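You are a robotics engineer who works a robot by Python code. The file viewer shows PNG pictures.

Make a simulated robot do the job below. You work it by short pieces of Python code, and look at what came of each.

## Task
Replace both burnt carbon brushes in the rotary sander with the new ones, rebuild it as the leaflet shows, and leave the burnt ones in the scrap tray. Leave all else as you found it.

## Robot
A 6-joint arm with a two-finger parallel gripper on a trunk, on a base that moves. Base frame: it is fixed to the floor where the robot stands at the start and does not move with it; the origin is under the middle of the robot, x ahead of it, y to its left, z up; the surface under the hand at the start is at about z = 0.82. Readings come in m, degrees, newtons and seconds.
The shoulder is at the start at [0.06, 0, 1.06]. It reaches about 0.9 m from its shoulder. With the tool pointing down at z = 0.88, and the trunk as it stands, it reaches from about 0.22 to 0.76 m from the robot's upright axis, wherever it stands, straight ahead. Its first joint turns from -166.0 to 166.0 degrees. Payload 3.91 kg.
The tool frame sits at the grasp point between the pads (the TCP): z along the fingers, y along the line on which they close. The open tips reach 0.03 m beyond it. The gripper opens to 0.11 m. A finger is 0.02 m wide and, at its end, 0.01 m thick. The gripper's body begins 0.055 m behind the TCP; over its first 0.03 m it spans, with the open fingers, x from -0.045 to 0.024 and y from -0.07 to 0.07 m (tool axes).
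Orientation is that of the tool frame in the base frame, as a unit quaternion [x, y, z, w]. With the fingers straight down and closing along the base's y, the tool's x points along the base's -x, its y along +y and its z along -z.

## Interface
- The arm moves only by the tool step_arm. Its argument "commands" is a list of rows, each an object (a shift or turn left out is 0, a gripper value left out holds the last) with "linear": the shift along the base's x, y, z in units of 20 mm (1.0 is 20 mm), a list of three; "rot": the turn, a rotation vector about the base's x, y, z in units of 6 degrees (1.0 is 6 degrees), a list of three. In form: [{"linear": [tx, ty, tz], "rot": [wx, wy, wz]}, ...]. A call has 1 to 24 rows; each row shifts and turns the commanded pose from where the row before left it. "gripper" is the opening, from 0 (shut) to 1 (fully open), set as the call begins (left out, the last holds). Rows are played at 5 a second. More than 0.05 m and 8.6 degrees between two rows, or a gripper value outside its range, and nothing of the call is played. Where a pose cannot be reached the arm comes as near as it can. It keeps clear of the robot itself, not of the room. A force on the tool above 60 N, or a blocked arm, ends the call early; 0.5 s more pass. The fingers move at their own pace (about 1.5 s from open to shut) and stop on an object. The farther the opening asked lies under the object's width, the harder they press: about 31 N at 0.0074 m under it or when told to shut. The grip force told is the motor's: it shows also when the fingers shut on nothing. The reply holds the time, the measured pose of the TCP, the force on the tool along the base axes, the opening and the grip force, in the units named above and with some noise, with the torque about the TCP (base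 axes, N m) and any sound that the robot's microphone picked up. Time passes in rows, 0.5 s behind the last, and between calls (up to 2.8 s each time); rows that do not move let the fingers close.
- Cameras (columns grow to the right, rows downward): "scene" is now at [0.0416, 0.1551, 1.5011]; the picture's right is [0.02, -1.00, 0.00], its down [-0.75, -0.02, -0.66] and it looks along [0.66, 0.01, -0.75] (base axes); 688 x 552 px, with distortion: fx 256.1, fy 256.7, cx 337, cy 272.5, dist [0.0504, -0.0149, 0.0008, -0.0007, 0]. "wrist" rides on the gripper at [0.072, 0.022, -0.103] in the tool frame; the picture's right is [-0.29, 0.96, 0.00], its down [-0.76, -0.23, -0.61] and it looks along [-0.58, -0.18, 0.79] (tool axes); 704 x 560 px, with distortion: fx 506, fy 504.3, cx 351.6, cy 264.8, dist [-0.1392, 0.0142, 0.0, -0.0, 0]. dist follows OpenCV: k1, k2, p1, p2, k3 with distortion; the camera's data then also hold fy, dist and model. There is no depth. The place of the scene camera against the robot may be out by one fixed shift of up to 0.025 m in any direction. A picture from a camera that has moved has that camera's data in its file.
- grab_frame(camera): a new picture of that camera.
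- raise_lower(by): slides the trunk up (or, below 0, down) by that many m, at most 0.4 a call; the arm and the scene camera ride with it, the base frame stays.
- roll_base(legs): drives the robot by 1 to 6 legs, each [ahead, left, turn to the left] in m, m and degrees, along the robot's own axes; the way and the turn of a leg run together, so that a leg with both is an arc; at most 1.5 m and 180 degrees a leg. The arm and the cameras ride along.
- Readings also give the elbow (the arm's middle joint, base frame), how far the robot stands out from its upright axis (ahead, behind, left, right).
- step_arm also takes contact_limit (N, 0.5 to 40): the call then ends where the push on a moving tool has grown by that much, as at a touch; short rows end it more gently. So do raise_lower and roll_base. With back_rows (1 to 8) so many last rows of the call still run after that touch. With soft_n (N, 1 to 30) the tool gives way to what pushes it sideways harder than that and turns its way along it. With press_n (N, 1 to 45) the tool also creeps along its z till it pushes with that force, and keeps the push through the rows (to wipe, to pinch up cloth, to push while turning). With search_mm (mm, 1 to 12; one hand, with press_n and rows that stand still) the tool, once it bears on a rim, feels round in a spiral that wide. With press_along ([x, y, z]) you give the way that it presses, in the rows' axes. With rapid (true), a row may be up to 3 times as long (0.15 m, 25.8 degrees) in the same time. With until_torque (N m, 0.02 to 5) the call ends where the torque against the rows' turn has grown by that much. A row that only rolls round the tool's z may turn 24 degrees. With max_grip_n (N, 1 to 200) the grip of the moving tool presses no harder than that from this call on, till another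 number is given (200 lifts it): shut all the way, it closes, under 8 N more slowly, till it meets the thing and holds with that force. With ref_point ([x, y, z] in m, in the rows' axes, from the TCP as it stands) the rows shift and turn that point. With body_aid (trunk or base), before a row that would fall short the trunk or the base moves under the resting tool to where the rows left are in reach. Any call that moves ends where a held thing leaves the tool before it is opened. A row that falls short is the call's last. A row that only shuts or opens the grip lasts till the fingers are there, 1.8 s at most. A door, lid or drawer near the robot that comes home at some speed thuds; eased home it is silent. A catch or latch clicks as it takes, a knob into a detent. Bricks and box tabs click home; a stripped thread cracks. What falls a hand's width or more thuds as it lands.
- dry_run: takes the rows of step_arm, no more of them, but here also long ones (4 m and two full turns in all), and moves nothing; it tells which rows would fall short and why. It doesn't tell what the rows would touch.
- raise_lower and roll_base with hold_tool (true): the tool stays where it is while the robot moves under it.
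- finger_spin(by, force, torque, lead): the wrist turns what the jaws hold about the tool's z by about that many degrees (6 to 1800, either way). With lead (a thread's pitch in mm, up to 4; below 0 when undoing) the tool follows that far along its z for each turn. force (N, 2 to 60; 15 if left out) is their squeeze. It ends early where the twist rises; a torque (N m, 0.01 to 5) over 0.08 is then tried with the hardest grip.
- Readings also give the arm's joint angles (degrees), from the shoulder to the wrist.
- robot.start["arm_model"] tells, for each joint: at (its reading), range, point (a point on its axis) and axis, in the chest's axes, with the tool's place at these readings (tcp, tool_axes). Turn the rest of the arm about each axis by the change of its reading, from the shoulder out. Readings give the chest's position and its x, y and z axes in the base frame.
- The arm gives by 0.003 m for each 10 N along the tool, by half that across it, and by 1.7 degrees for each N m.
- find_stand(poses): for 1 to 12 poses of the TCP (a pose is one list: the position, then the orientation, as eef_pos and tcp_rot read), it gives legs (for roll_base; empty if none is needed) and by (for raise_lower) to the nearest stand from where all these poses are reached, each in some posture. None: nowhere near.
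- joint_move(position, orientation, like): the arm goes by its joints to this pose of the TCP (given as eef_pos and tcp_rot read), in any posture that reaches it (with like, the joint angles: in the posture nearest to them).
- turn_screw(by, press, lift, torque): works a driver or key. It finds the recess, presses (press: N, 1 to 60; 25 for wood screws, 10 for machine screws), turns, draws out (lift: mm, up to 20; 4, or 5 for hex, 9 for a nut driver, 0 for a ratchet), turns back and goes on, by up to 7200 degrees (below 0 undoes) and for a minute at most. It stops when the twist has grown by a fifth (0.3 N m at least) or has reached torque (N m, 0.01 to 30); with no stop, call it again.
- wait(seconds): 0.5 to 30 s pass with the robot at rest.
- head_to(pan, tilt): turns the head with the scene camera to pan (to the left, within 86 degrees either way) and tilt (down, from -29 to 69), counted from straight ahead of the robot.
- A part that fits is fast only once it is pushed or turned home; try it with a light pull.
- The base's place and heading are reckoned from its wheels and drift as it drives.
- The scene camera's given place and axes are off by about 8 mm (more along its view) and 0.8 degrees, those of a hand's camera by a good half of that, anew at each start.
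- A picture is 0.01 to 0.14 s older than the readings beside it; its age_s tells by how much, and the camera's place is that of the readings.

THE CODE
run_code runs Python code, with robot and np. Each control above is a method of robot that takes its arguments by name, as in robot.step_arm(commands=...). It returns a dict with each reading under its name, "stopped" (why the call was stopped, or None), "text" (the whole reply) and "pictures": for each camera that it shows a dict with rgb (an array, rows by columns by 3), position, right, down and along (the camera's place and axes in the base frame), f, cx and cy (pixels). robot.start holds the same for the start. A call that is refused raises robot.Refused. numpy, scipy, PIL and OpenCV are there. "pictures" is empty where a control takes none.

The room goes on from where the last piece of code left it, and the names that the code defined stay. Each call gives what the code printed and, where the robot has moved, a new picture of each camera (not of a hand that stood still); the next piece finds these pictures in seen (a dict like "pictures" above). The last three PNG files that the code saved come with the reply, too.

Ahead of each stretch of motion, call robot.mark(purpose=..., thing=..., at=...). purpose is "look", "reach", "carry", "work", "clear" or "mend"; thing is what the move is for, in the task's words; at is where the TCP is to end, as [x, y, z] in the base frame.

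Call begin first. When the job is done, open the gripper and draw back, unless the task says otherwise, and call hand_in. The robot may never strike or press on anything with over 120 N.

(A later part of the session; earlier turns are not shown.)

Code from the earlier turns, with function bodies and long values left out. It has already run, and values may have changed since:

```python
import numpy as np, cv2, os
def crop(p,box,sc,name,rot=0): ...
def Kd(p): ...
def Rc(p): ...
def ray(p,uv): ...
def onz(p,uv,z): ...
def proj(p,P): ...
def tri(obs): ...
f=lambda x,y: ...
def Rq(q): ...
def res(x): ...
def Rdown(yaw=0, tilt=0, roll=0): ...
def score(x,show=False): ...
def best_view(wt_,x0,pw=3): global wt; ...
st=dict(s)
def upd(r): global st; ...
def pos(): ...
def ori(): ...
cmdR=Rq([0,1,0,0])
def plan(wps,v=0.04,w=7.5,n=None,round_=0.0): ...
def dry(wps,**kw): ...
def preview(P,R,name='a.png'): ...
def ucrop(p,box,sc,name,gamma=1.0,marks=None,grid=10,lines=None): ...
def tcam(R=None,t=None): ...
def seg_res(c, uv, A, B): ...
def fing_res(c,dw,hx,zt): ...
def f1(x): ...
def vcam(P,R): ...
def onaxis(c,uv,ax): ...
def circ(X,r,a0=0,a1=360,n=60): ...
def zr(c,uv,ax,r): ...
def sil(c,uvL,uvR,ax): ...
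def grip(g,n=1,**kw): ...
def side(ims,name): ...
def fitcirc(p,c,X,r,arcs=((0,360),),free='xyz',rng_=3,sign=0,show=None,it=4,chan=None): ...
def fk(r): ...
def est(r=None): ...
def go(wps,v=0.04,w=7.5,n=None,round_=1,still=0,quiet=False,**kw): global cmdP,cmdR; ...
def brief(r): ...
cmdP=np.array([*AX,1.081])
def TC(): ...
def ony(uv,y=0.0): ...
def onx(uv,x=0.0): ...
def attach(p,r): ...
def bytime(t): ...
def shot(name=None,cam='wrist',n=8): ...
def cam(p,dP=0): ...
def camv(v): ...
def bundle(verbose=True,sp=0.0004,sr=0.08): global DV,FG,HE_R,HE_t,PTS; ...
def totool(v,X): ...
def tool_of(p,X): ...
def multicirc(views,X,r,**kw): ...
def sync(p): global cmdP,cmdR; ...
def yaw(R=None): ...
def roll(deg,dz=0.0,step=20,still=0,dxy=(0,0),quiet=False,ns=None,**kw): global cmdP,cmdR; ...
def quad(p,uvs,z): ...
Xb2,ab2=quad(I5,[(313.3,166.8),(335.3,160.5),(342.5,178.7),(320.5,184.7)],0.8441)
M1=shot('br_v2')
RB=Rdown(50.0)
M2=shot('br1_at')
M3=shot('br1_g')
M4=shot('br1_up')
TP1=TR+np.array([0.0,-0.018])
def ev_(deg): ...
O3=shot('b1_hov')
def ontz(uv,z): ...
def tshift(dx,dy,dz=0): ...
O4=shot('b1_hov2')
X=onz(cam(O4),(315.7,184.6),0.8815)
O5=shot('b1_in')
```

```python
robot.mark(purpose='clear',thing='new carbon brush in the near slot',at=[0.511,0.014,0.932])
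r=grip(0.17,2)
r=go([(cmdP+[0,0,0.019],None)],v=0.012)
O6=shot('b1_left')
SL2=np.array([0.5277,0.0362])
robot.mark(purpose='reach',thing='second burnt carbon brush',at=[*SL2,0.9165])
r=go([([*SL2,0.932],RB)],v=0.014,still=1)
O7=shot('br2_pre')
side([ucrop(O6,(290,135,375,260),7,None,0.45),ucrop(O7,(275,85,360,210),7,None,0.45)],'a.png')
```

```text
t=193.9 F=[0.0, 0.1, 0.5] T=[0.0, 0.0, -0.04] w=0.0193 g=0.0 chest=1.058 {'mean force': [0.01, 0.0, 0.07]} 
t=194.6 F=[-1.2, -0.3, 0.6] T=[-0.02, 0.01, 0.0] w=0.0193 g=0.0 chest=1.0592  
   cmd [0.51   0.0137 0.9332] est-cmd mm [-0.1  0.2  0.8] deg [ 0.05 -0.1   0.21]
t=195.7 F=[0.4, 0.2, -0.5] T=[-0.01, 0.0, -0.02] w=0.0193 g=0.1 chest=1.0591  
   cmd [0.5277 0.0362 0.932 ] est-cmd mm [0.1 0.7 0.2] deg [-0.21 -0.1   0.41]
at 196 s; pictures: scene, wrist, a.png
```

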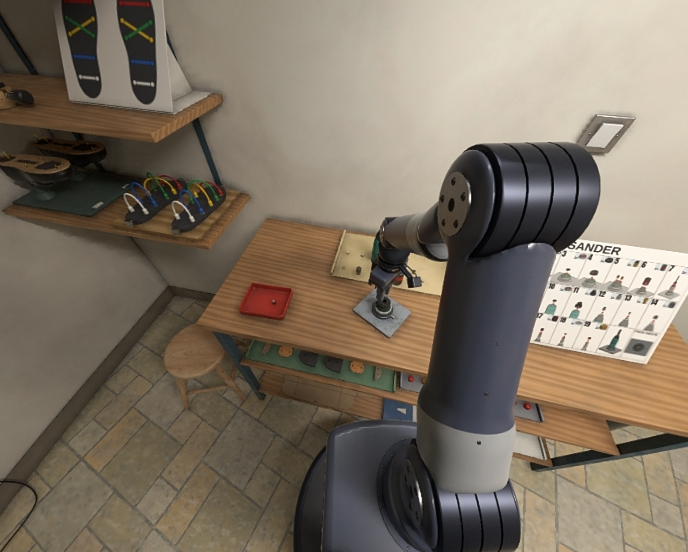

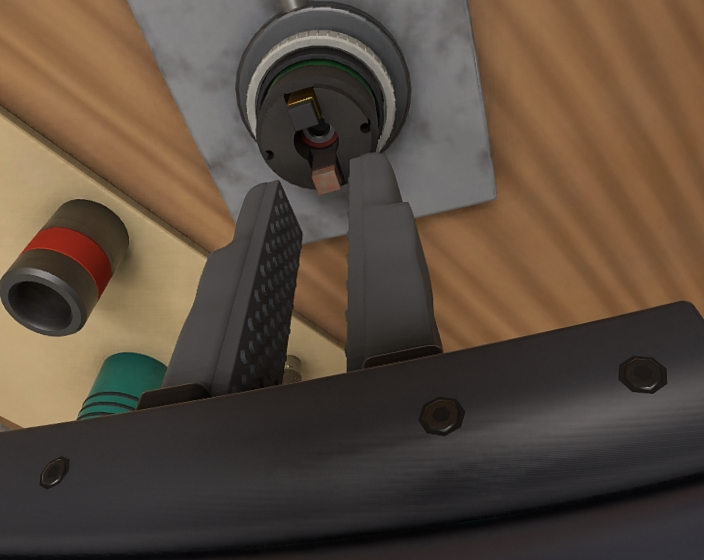

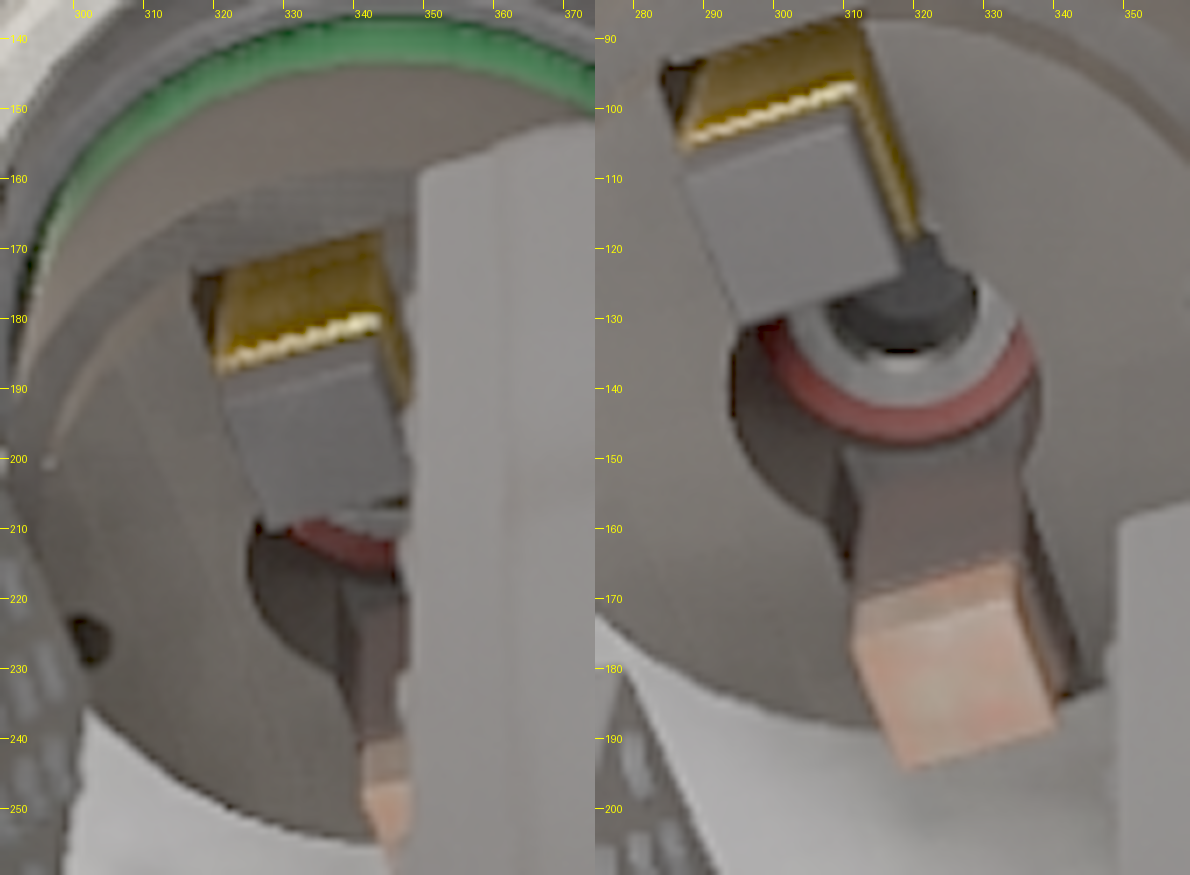

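```python
Xn,_=quad(O7,[(286.8,110.5),(310.3,103),(318,123.5),(295,131)],0.893)
Xo,_=quad(O7,[(311,176),(334,169.8),(340.8,188.5),(318.7,194.5)],0.893)
print(tri([(cam(O7),(286.8,110.5)),(cam(O6),(320.8,192.5))]),tri([(cam(O7),(311,176)),(cam(O6),(341.3,247.5))]))
c=cam(O7); q=fitcirc(O7,c,[0.5212,0.0283,0.884],0.007,[(-60,0),(110,160)],'xyr',rng_=4); print('hole',q)
q2=fitcirc(O7,c,[0.5212,0.0283,0.884],0.0155,[(110,170),(-60,0)],'xyr',rng_=4); print('spigot',q2)
print('radii new/old',np.linalg.norm(Xn[:2]-q[0][:2]),np.linalg.norm(Xo[:2]-q[0][:2]),'mid',(Xn+Xo)/2)
ucrop(O7,(245,50,395,200),6,'a.png',0.45,lines=[proj(c,circ(q[0][:3],q[0][3])),proj(c,circ(q2[0][:3],q2[0][3]))])
```

```text
centre [0.5137 0.0201 0.893 ] sides [6.94 6.29 6.96 6.4 ] [ 141.2   51.   -37.9 -129.2] yaw -38.7 tool [21.9  0.3 39.2]
centre [0.5276 0.0365 0.893 ] sides [7.22 6.63 7.1  6.7 ] [ 140.2   50.5  -39.3 -128.6] yaw -39.3 tool [ 0.3  0.1 39.2]
(array([0.5158, 0.0155, 0.8901]), [0.0003757279201411201, 0.0003757279201410959]) (array([0.5284, 0.0313, 0.8934]), [0.0003455567762169305, 0.000345556776217008])
hole (array([0.5217, 0.0286, 0.884 , 0.0069]), 0.08801593717732231, 28)
spigot (array([0.5218, 0.0286, 0.884 , 0.0169]), 0.25862494086860055, 25)
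radii new/old 0.011688884112668696 0.009872818619888712 mid [0.5206 0.0283 0.893 ]
at 196 s; pictures: a.png
```

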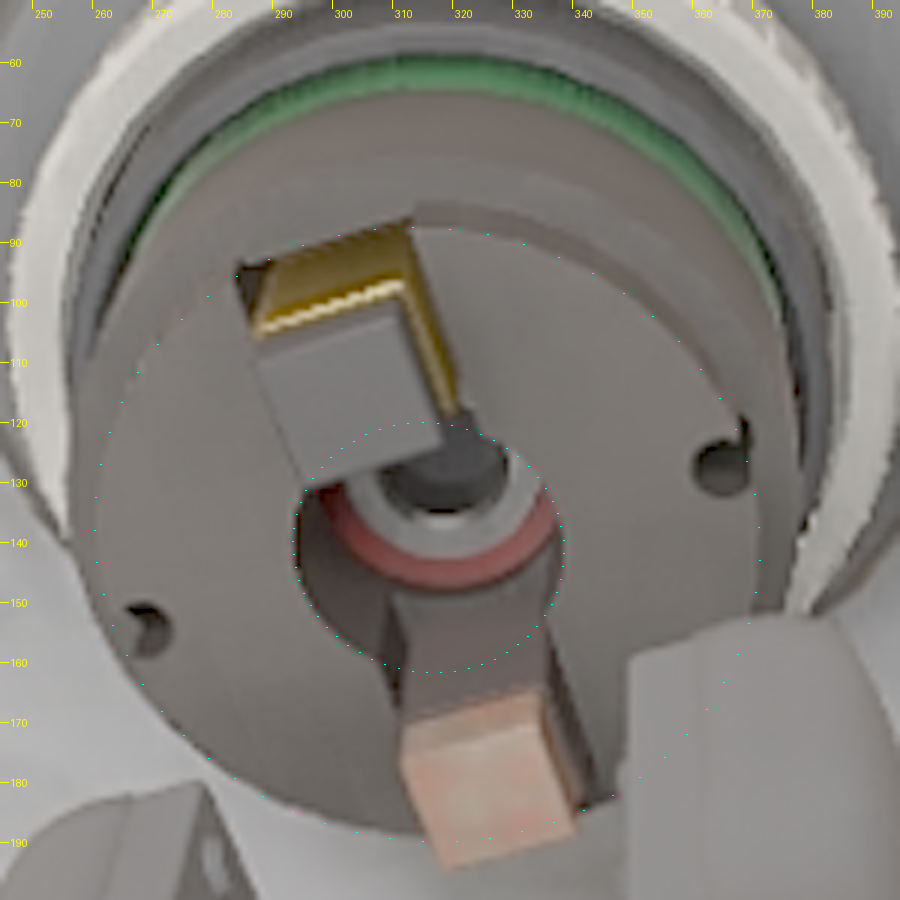

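```python
r=go([(cmdP+[0,0,-0.0157],None)],n=4,contact_limit=3,still=1)
O8=shot('br2_at')
r=grip(0,2)
O9=shot('br2_g'); print(O9['estP'])
robot.mark(purpose='work',thing='second burnt carbon brush: draw out',at=[*SL2,0.935])
r=go([(cmdP+[0,0,0.020],None)],n=6,contact_limit=10)
O10=shot('br2_up')
side([ucrop(p,(265,95,365,235),5.3,None,0.45) for p in (O8,O9,O10)],'a.png')
assert st['width']>0.006 and not r['stopped']
TP2=TP1+np.array([0.026,0.012])
robot.mark(purpose='carry',thing='second burnt carbon brush, to the scrap tray',at=[*TP2,0.866])
r=go([([0.533,0.09,0.945],None),([TP2[0]-0.004,0.31,0.925],None),([TP2[0],TP2[1]-0.003,0.89],None),([*TP2,0.873],RB)],v=0.045)
r=go([([*TP2,0.859],None)],n=9,contact_limit=2)
N2=shot('tray2')
```

```text
t=197.2 F=[-0.2, 0.2, 0.7] T=[0.03, 0.02, 0.02] w=0.0193 g=0.2 chest=1.0591  
   cmd [0.5277 0.0362 0.9163] est-cmd mm [0.2 0.  0.6] deg [-0.06 -0.15  0.31]
t=198.2 F=[0.2, 0.4, -0.2] T=[-0.04, -0.02, 0.02] w=0.0062 g=31.0 chest=1.0591 {'mean force': [0.12, -0.05, 0.09]} 
[0.5279 0.0363 0.917 ]
t=200.6 F=[-0.4, 0.0, -0.3] T=[-0.01, -0.02, -0.01] w=0.0062 g=31.1 chest=1.0591  
   cmd [0.5277 0.0362 0.9363] est-cmd mm [ 0.2 -0.3 -0.4] deg [-0.06 -0.15  0.31]
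t=203.1 F=[-0.7, -0.8, 0.7] T=[-0.01, -0.05, -0.01] w=0.0062 g=31.1 chest=1.0601  
   cmd [0.5654 0.3809 0.873 ] est-cmd mm [-0.4  0.4  1.2] deg [-0.06 -0.15  0.31]
t=204.9 F=[0.0, -1.2, 0.9] T=[0.02, -0.02, -0.01] w=0.0062 g=31.0 chest=1.06  STOP: stopped in row 7: the force on the tool changed by as much as was asked; the commanded pose now lies on the row's line, as far along as the tool got
   cmd [0.5654 0.3809 0.8662] est-cmd mm [-0.3  0.  -0. ] deg [-0.21 -0.1   0.31]
at 205 s; pictures: scene, wrist, a.png
```

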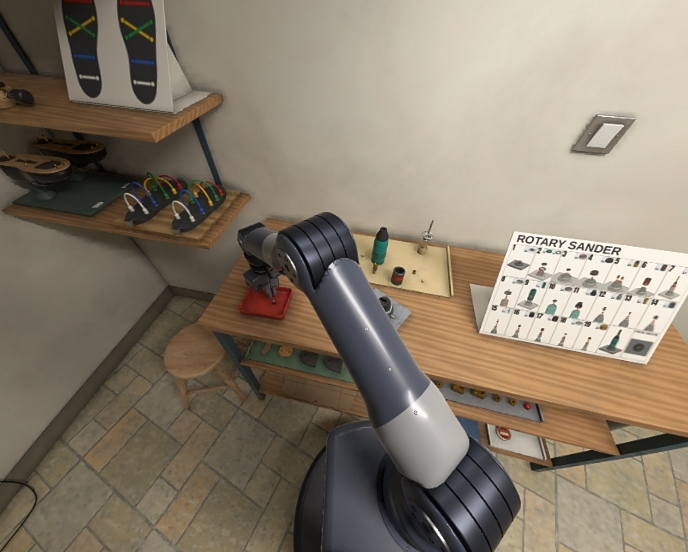

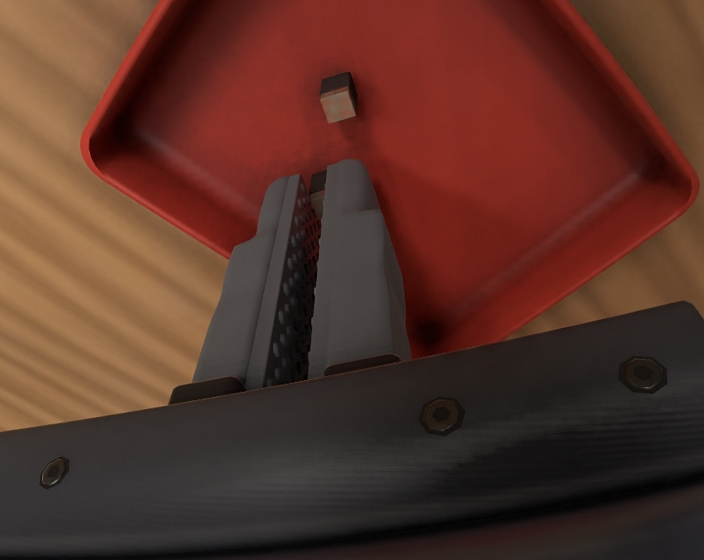

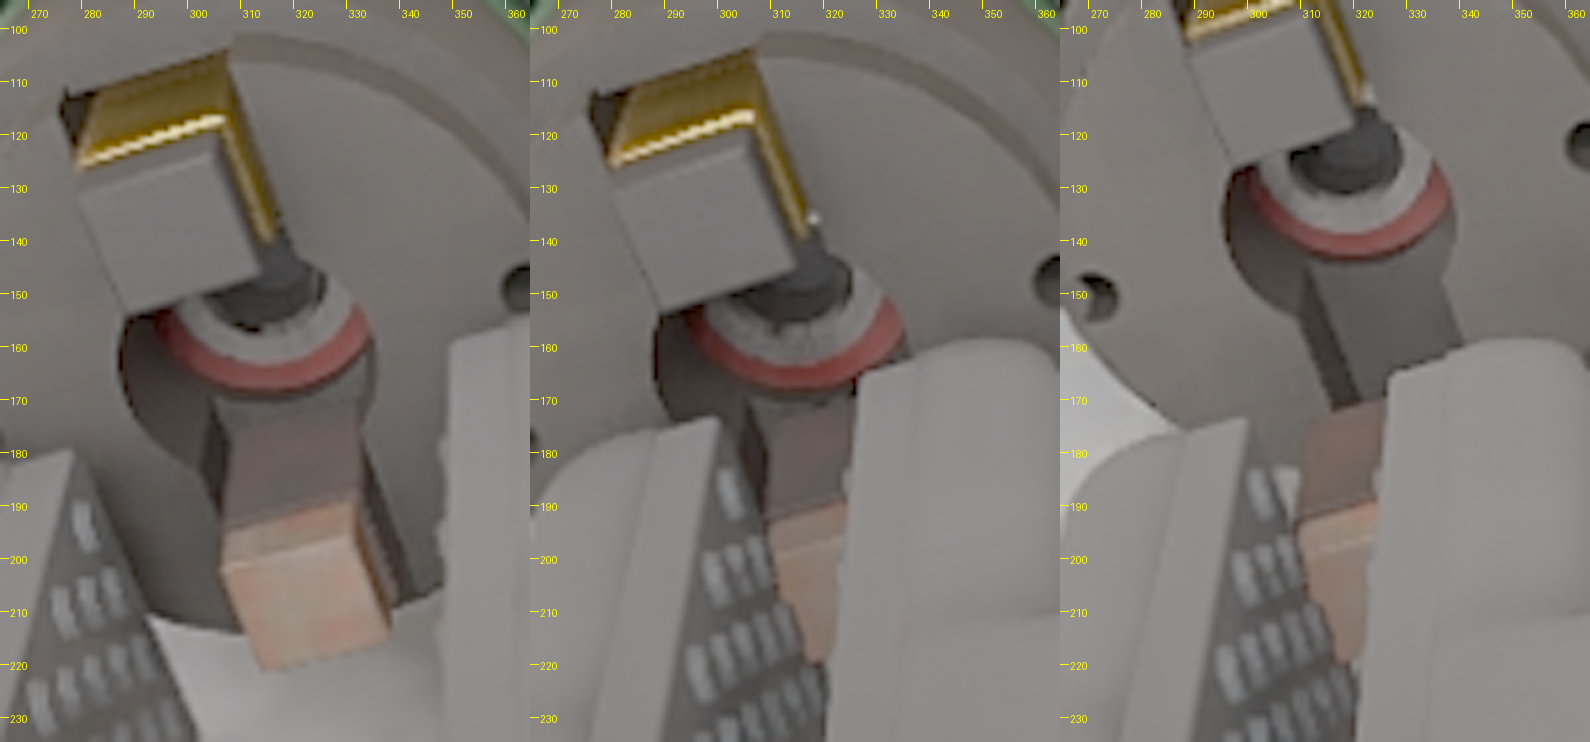

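```python
robot.mark(purpose='clear',thing='second burnt carbon brush in the scrap tray',at=[*TP2,0.895])
r=grip(0.17,2)
r=go([(cmdP+[0,0,0.028],None)],v=0.015)
N3=shot('tray2_left'); ucrop(N3,(260,50,400,220),4,'b.png',0.7)
robot.mark(purpose='reach',thing='second new carbon brush',at=[Xb2[0],Xb2[1],0.8675])
r=go([([0.58,0.29,0.935],Rdown(42)),([0.60,0.08,0.955],Rdown(20)),([0.632,-0.062,0.945],Rdown(5)),([0.677,-0.095,0.912],Rdown(1)),([Xb2[0],Xb2[1],0.887],Rdown(0.9))],v=0.045,still=1)
Q0=shot('b2_pre2'); ucrop(Q0,(290,125,370,205),9,'a.png',0.7)
```

```text
t=206.3 F=[-0.2, 0.5, -0.1] T=[0.0, -0.01, 0.0] w=0.0183 g=0.1 chest=1.06 {'mean force': [0.03, -0.06, -0.01]} 
t=207.0 F=[-0.8, -0.5, -0.4] T=[0.01, 0.04, -0.02] w=0.0183 g=0.1 chest=1.06  
   cmd [0.5654 0.3809 0.8942] est-cmd mm [-0.1  0.3  0.5] deg [-0.21 -0.1   0.31]
t=210.9 F=[0.2, -0.3, 0.4] T=[0.03, 0.02, -0.02] w=0.0183 g=0.1 chest=1.0591  
   cmd [ 0.6841 -0.0975  0.887 ] est-cmd mm [-0.9  0.8 -0.7] deg [-0.    0.11  0.25]
at 211 s; pictures: scene, wrist, b.png, a.png
```

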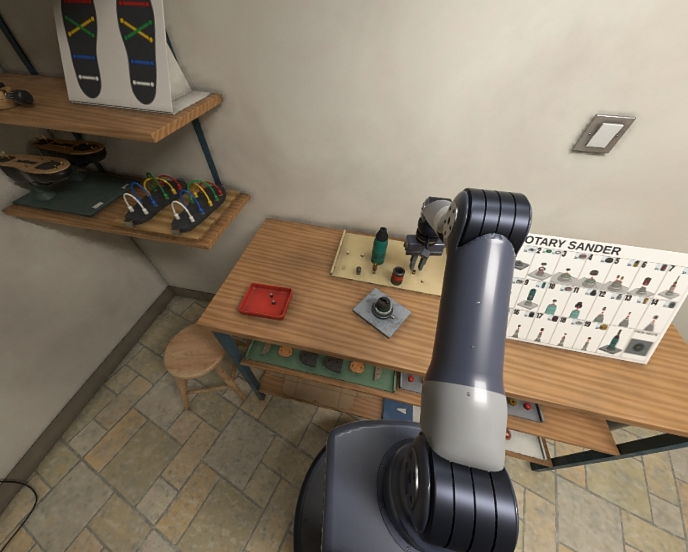

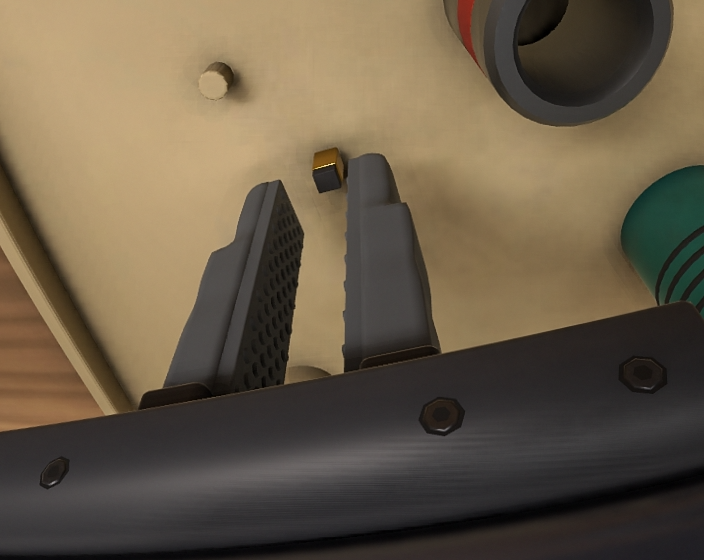

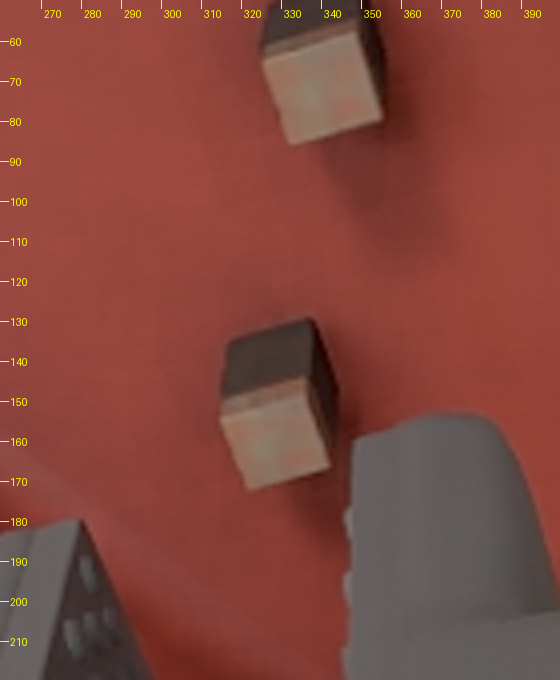

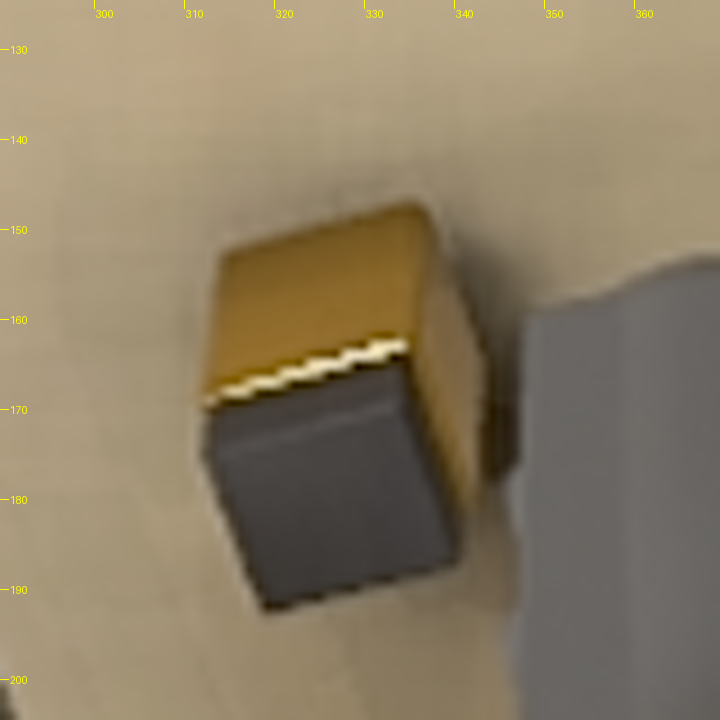

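```python
X,a=quad(Q0,[(311.7,175.2),(333.7,169.2),(341,187.2),(318.7,192.8)],0.8441)
sync(Q0)
r=go([([X[0]+0.0006,X[1]-0.0004,0.8680],Rdown(a))],v=0.01,still=1)
Q1=shot('b2_at2')
r=grip(0,2)
Q2=shot('b2_g2'); print(Q2['estP'])
P=np.r_[O9['estP'][:2],0.9295]
robot.mark(purpose='carry',thing='second new carbon brush, into the far slot',at=[P[0],P[1],0.916])
r=go([(cmdP+[-0.002,0,0.025],None),([0.645,-0.085,0.945],Rdown(8)),([0.565,-0.01,0.955],Rdown(34)),(P+[0.002,-0.002,0.009],Rdown(49)),(P,RB)],v=0.03,still=2)
Q3=shot('b2_hov2')
side([ucrop(Q2,(285,140,355,235),6,None,0.6),ucrop(Q3,(275,85,365,235),6,None,0.45),ucrop(O10,(275,85,365,235),6,None,0.45)],'a.png')
```

```text
centre [ 0.6838 -0.097   0.8441] sides [7.05 6.58 7.26 6.47] [  91.     3.1  -89.8 -178.7] yaw 1.4 tool [-0.8 -0.4 42.2]
t=212.3 F=[-0.6, 0.7, -0.5] T=[0.03, 0.01, -0.01] w=0.0183 g=0.2 chest=1.0591  
   cmd [ 0.6844 -0.0974  0.868 ] est-cmd mm [1.  0.  1.7] deg [ 0.    0.   -0.27]
t=213.3 F=[0.0, -1.0, 2.4] T=[-0.03, 0.03, 0.02] w=0.0059 g=31.2 chest=1.0592 {'mean force': [0.03, -0.06, 0.92]} 
[ 0.6851 -0.0982  0.8696]
t=215.8 F=[0.0, 0.1, -0.2] T=[-0.01, 0.0, 0.0] w=0.006 g=31.3 chest=1.0591 {'mean force': [-0.34, 0.11, -0.41]} 
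   cmd [0.5279 0.0363 0.9295] est-cmd mm [1.3 0.7 2.2] deg [-0.15  0.06  0.16]
at 216 s; pictures: scene, wrist, a.png
```

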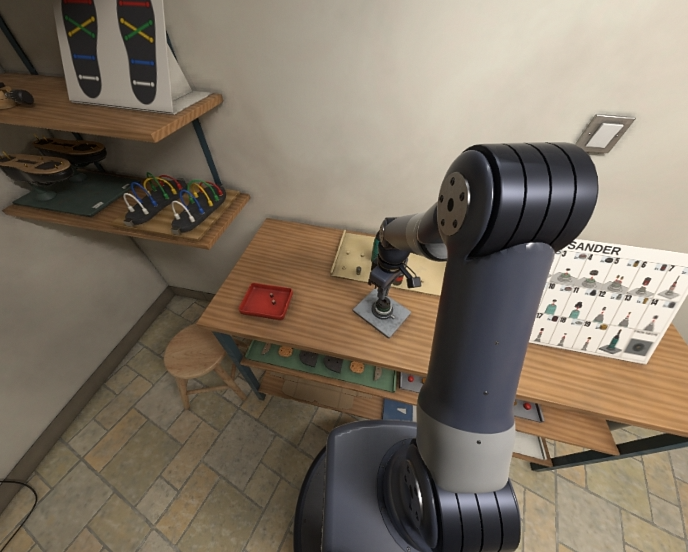

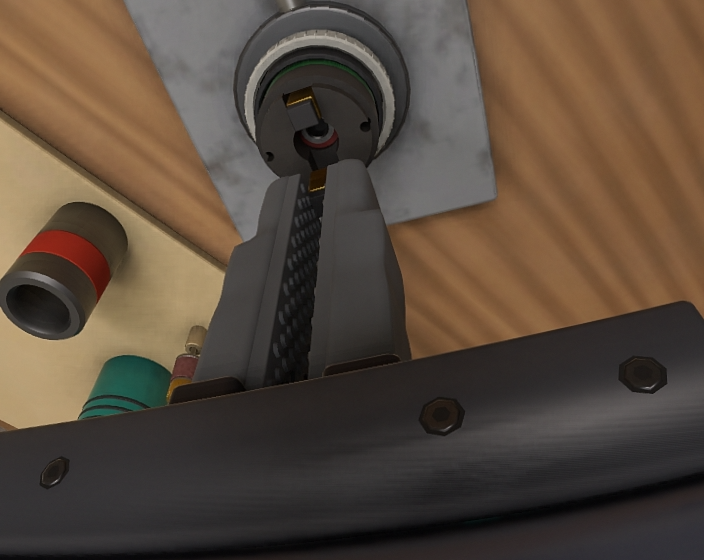

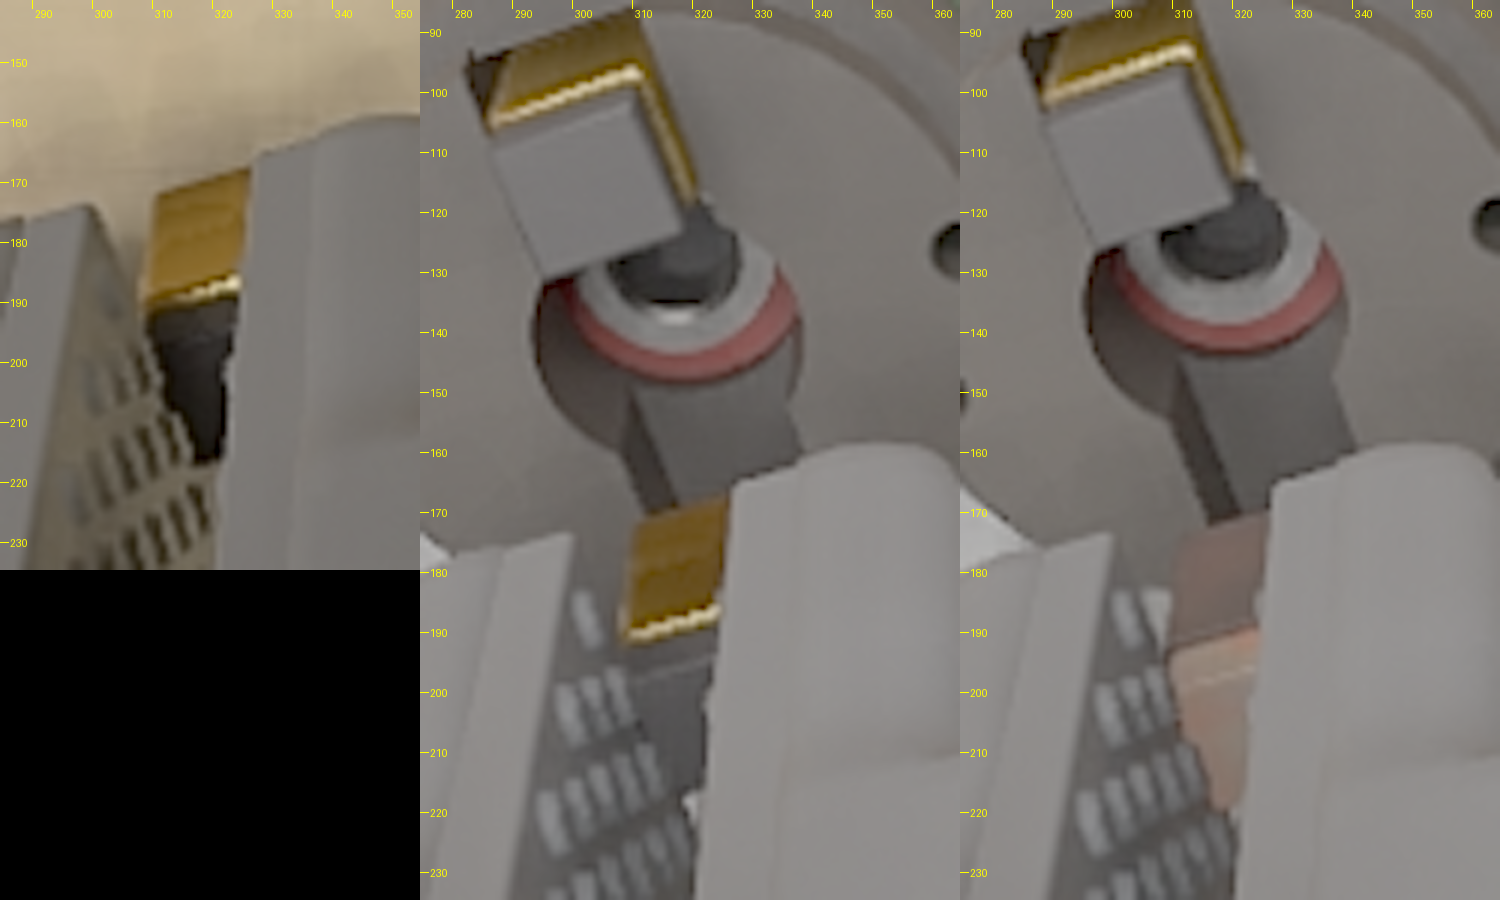

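```python
for p,uvs in ((Q3,[(308,160),(336.3,152.5),(338.8,160)]),):
    for uv in uvs: print((tool_of(p,onz(cam(p),uv,0.884))*1e3).round(2))
print('brush corner',(ontz((310.5,171.5),0.0405)*1e3).round(2),'old',(ontz((311.5,173.5),0.0387)*1e3).round(2))
r=go([(tshift(0.0002,-0.0004,-0.007),None)],n=3,contact_limit=2,still=1)
Q4=shot('b2_hov3')
ucrop(Q4,(275,105,365,215),8,'a.png',0.45)
```

```text
[ 5.28 -4.61 47.44]
[ 5.14  4.58 47.44]
[ 2.48  4.54 47.44]
brush corner [ 4.53 -3.53 40.5 ] old [ 4.66 -3.04 38.7 ]
t=217.2 F=[-0.5, 0.0, 0.9] T=[0.0, 0.02, 0.03] w=0.006 g=31.2 chest=1.0601  STOP: stopped in row 4: the force on the tool changed by as much as was asked; the commanded pose now lies on the row's line, as far along as the tool got
   cmd [0.5279 0.0361 0.926 ] est-cmd mm [ 2.4 -0.9  0.1] deg [-0.05  0.1   0.05]
at 217 s; pictures: scene, wrist, a.png
```

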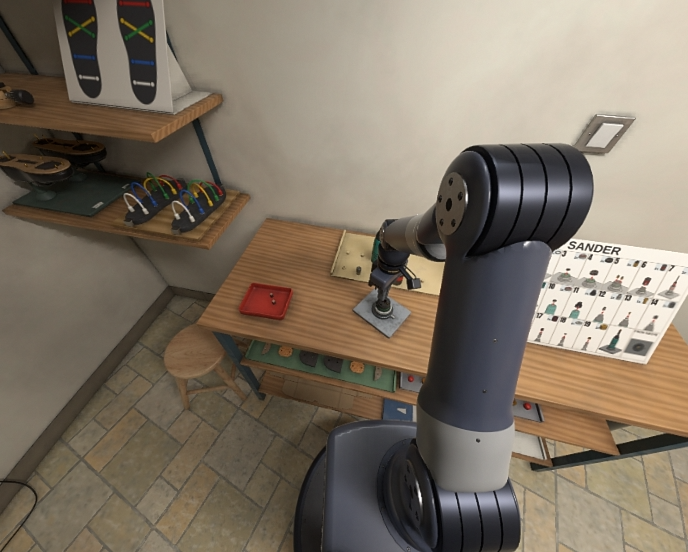

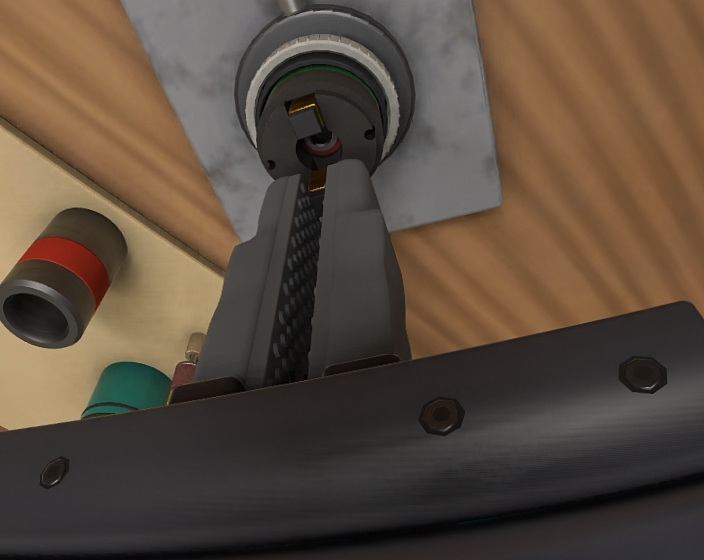

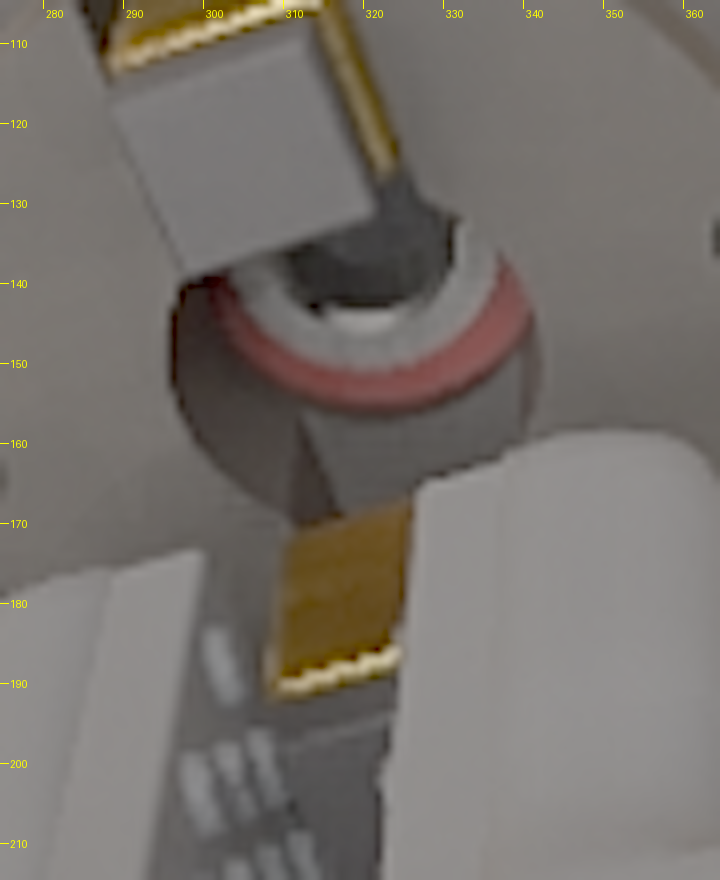

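```python
def holefit(p):
    c=cam(p); q=fitcirc(p,c,[0.5217,0.0286,0.884],0.0169,[(110,170),(215,290)],'xy',rng_=7); return q
for nm,p in (('O7',O7),('O8',O8),('O9',O9),('O10',O10),('Q3',Q3),('Q4',Q4)):
    c=cam(p); q=fitcirc(p,c,[0.5217,0.0286,0.8575],0.0255,[(150,320)],'xy',rng_=6,sign=-1)
    print(nm,p['estP'],(tool_of(p,q[0])*1e3).round(2),round(q[1],2),p['rd']['joint angles'])
print((tool_of(Q4,onz(cam(Q4),(310.8,170),0.8845))*1e3).round(2))
```

```text
O7 [0.5279 0.0368 0.9322] [10.39 -0.74 74.68] 0.35 [-4.8, 35.6, 0.0, 93.5, -0.1, 50.9, -45.5]
O8 [0.5281 0.036  0.9171] [10.55 -1.09 59.62] 0.51 [-4.7, 37.3, 0.0, 94.1, 0.0, 48.5, -45.5]
O9 [0.5279 0.0363 0.917 ] [10.54 -1.39 59.54] 0.41 [-4.8, 37.3, 0.0, 94.1, -0.1, 48.5, -45.5]
O10 [0.5279 0.036  0.9359] [10.35 -1.05 78.37] 0.41 [-4.7, 35.1, 0.0, 93.5, -0.1, 51.3, -45.6]
Q3 [0.5288 0.037  0.9314] [10.71 -1.25 73.96] 0.31 [-4.8, 35.8, 0.0, 93.3, -0.1, 50.9, -45.3]
Q4 [0.5301 0.0353 0.926 ] [10.23  0.04 68.52] 0.43 [-4.6, 36.6, 0.0, 93.4, -0.1, 50.1, -45.3]
[ 4.51 -3.52 41.51]
at 217 s; pictures: none, as the robot has not moved
```

```python
r=go([(cmdP+[-0.0005,0.0002,0.0],None)],n=1,still=1)
Q5=shot('b2_hov4'); p=Q5
q=fitcirc(p,cam(p),[0.5217,0.0286,0.8575],0.0255,[(150,320)],'xy',rng_=6,sign=-1); print(p['estP'],(tool_of(p,q[0])*1e3).round(2),p['rd']['joint angles'])
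ucrop(Q5,(275,125,365,205),8,'a.png',0.45)
```

```text
t=217.8 F=[-0.9, 0.9, -0.2] T=[0.0, -0.01, 0.01] w=0.006 g=31.0 chest=1.0601  
   cmd [0.5274 0.0363 0.926 ] est-cmd mm [ 1.2 -0.4 -0.6] deg [-0.05  0.1   0.05]
[0.5287 0.0356 0.9255] [11.83  0.34 67.98] [-4.7, 36.5, 0.0, 93.7, -0.1, 49.9, -45.2]
at 218 s; pictures: scene, wrist, a.png
```

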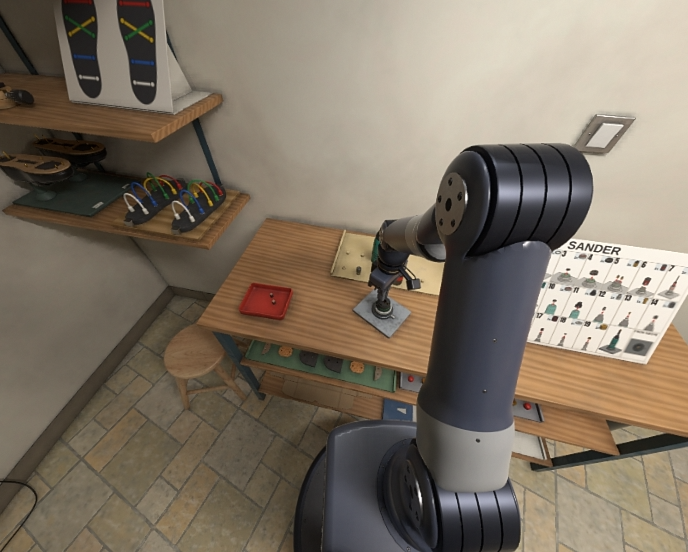

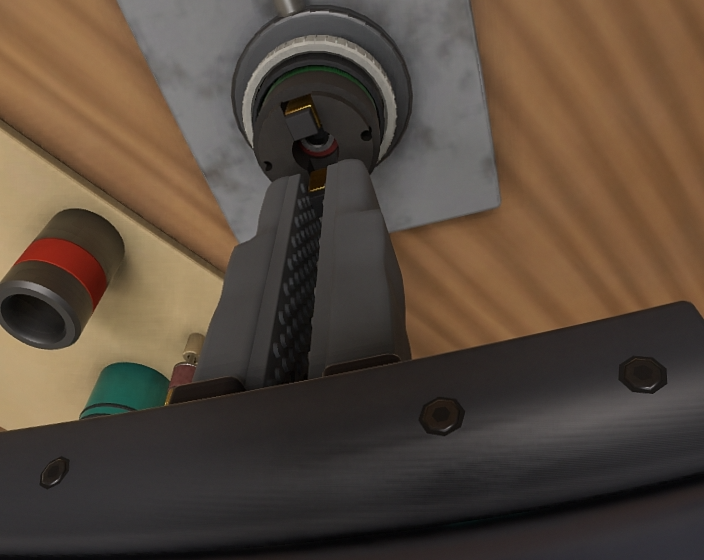

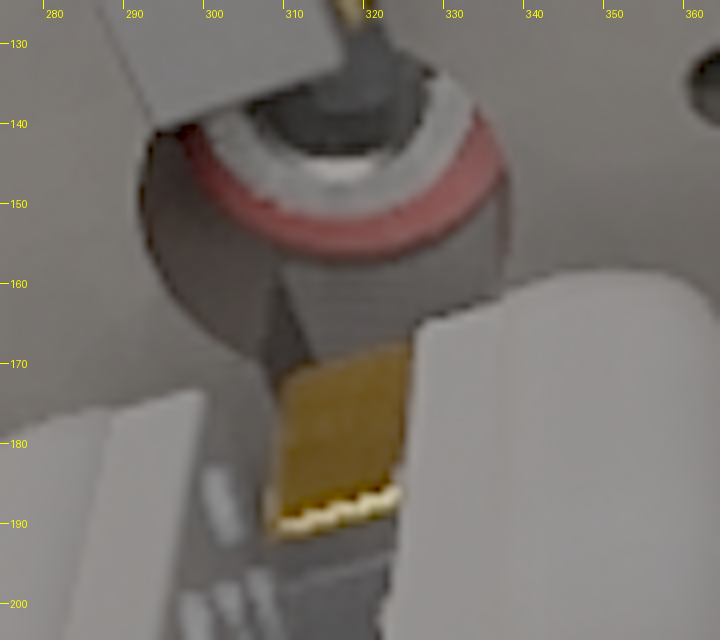

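```python
print((tool_of(Q5,onz(cam(Q5),(307.2,170.3),0.8845))*1e3).round(2))
r=go([(cmdP+[0,0,-0.010],None)],n=10,contact_limit=2.5)
Q6=shot('b2_in'); print(Q6['estP'])
side([ucrop(p,(270,100,360,225),6,None,0.45) for p in (O9,Q6)],'a.png')
```

```text
[ 4.98 -4.46 40.97]
t=220.6 F=[0.3, 0.7, 0.8] T=[0.01, -0.02, -0.02] w=0.006 g=30.9 chest=1.0602  STOP: stopped in row 10: the force on the tool changed by as much as was asked; the commanded pose now lies on the row's line, as far along as the tool got
   cmd [0.5274 0.0363 0.9174] est-cmd mm [ 1.8 -0.4  0. ] deg [-0.1   0.21 -0.05]
[0.529  0.0359 0.9172]
at 221 s; pictures: scene, wrist, a.png
```

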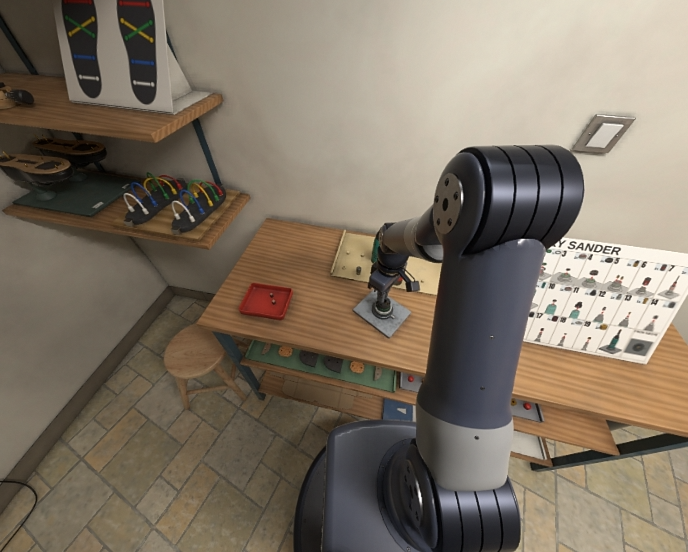

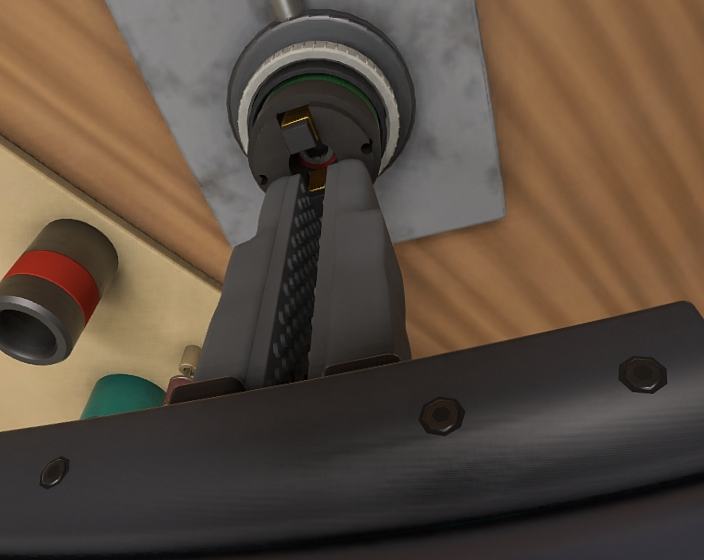

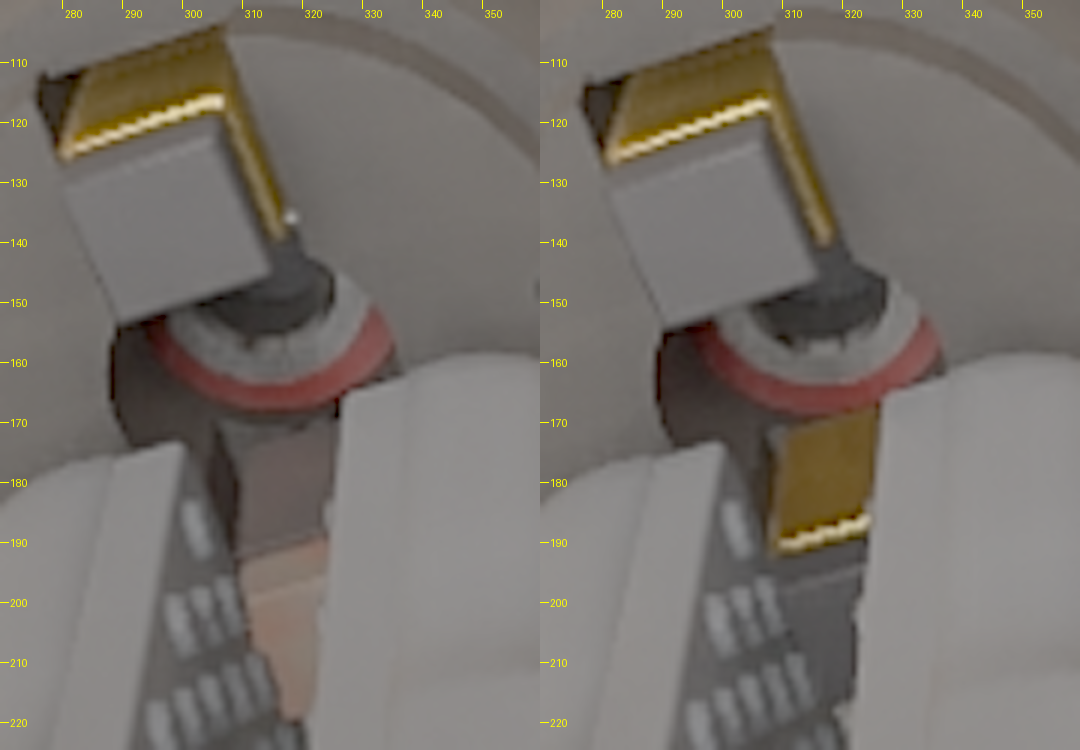

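```python
r=go([(cmdP+[0.0002,0.0005,0.0],None)],n=1,still=1)
Q7=shot('b2_in2')
robot.mark(purpose='clear',thing='second new carbon brush in the far slot',at=[0.529,0.036,0.935])
r=grip(0.17,2)
r=go([(cmdP+[0,0,0.017],None)],v=0.012)
Q8=shot('b2_left2')
side([ucrop(Q7,(270,100,360,225),6,None,0.45),ucrop(Q8,(270,75,360,200),6,None,0.45),ucrop(O7,(270,75,360,200),6,None,0.45)],'a.png')
```

```text
t=221.0 F=[-0.1, -1.0, -0.1] T=[0.0, 0.0, -0.01] w=0.006 g=30.9 chest=1.0601  
   cmd [0.5276 0.0368 0.9174] est-cmd mm [ 1.2 -1.   0.3] deg [ 0.    0.   -0.05]
t=221.8 F=[0.3, -0.5, 0.2] T=[-0.01, -0.03, -0.04] w=0.0182 g=0.0 chest=1.0601 {'mean force': [0.31, 0.06, 0.18]} 
t=222.7 F=[-0.2, -0.2, 0.7] T=[0.03, -0.01, -0.01] w=0.0182 g=0.2 chest=1.0601  
   cmd [0.5276 0.0368 0.9344] est-cmd mm [ 1.7 -1.4 -0.3] deg [-0.2   0.16  0.16]
at 223 s; pictures: scene, wrist, a.png
```

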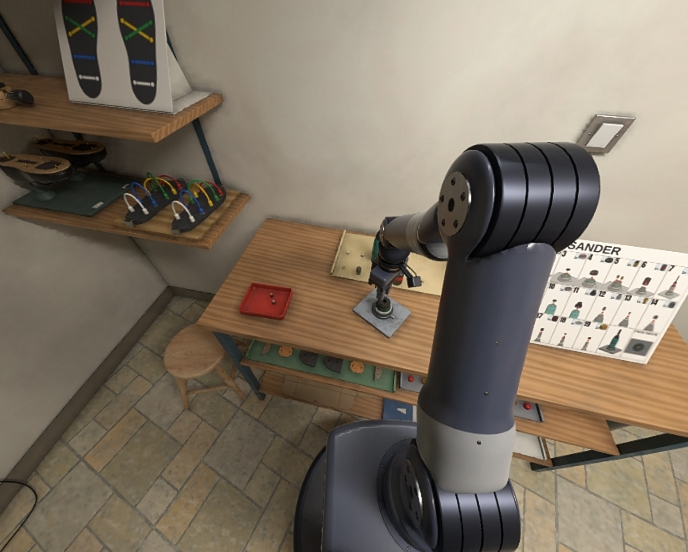

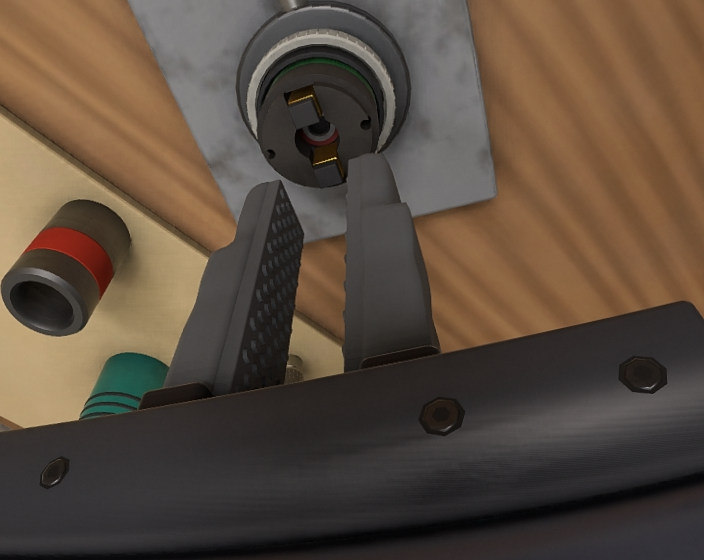

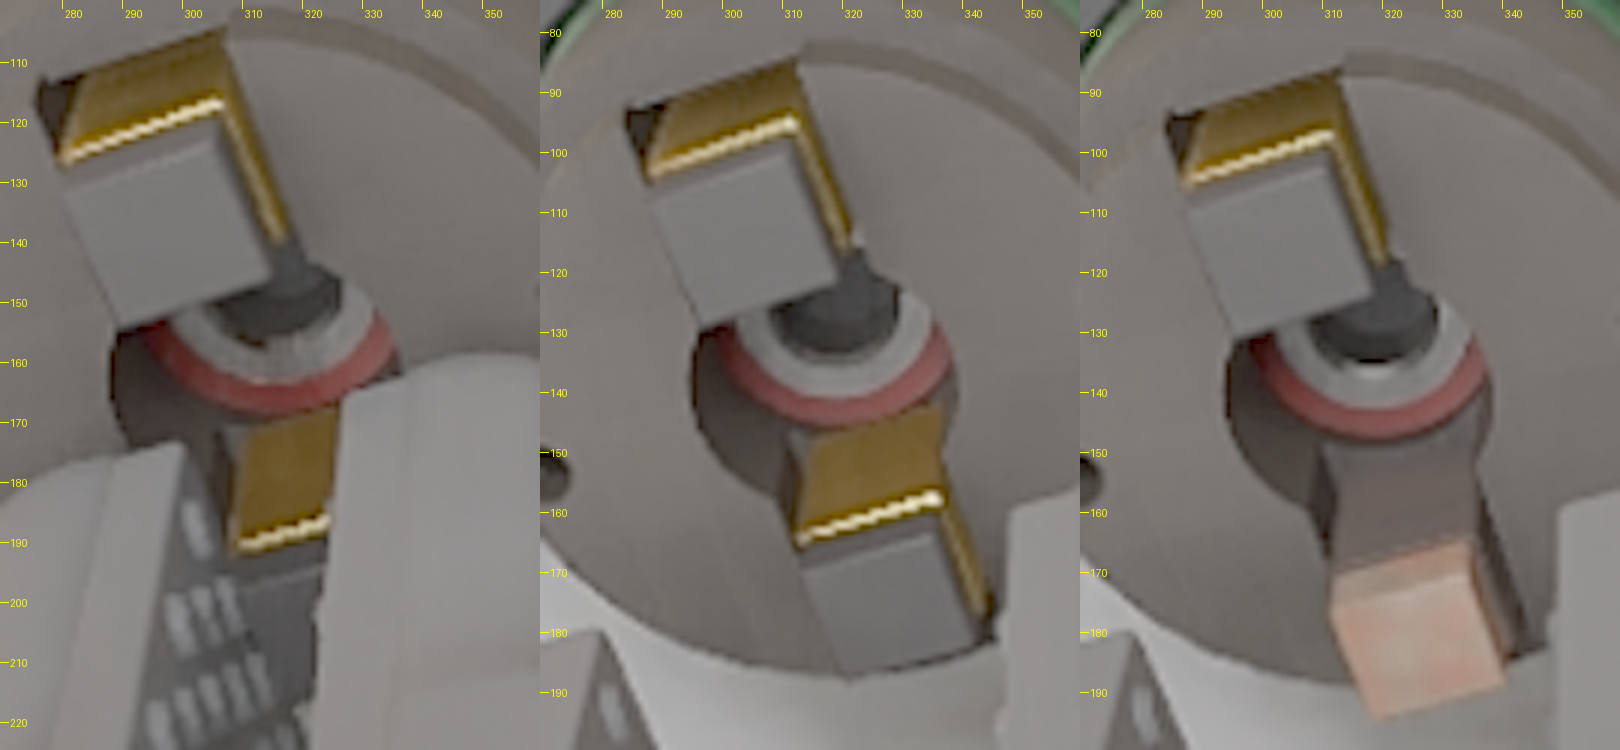

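```python
robot.mark(purpose='mend',thing='second new carbon brush: slide outward in its slot',at=[0.5295,0.0375,0.917])
r=go([(cmdP+[0,0,-0.0172],None)],n=4,contact_limit=3)
r=grip(0,2)
Q9=shot('b2_re')
e=ev_(50)*0.0015
r=go([(cmdP+[e[0],e[1],0.0003],None)],n=3,contact_limit=3,still=1)
Q10=shot('b2_re2')
side([ucrop(p,(270,100,360,225),6,None,0.45) for p in (Q9,Q10,O9)],'a.png')
```

```text
t=223.9 F=[-0.2, -0.3, -1.0] T=[0.0, -0.01, 0.01] w=0.0182 g=0.0 chest=1.0601  
   cmd [0.5276 0.0368 0.9172] est-cmd mm [ 1.1 -0.3 -0.5] deg [-0.2   0.16  0.05]
t=224.7 F=[-1.2, 0.1, 0.4] T=[-0.02, 0.0, 0.02] w=0.0073 g=31.2 chest=1.0601 {'mean force': [-0.31, -0.04, -0.3]} 
t=225.7 F=[0.3, 0.1, 0.0] T=[0.02, 0.01, 0.01] w=0.0073 g=31.0 chest=1.0601  
   cmd [0.5286 0.0379 0.9175] est-cmd mm [ 1.2 -0.7  0.1] deg [-0.2   0.16  0.05]
at 226 s; pictures: scene, wrist, a.png
```

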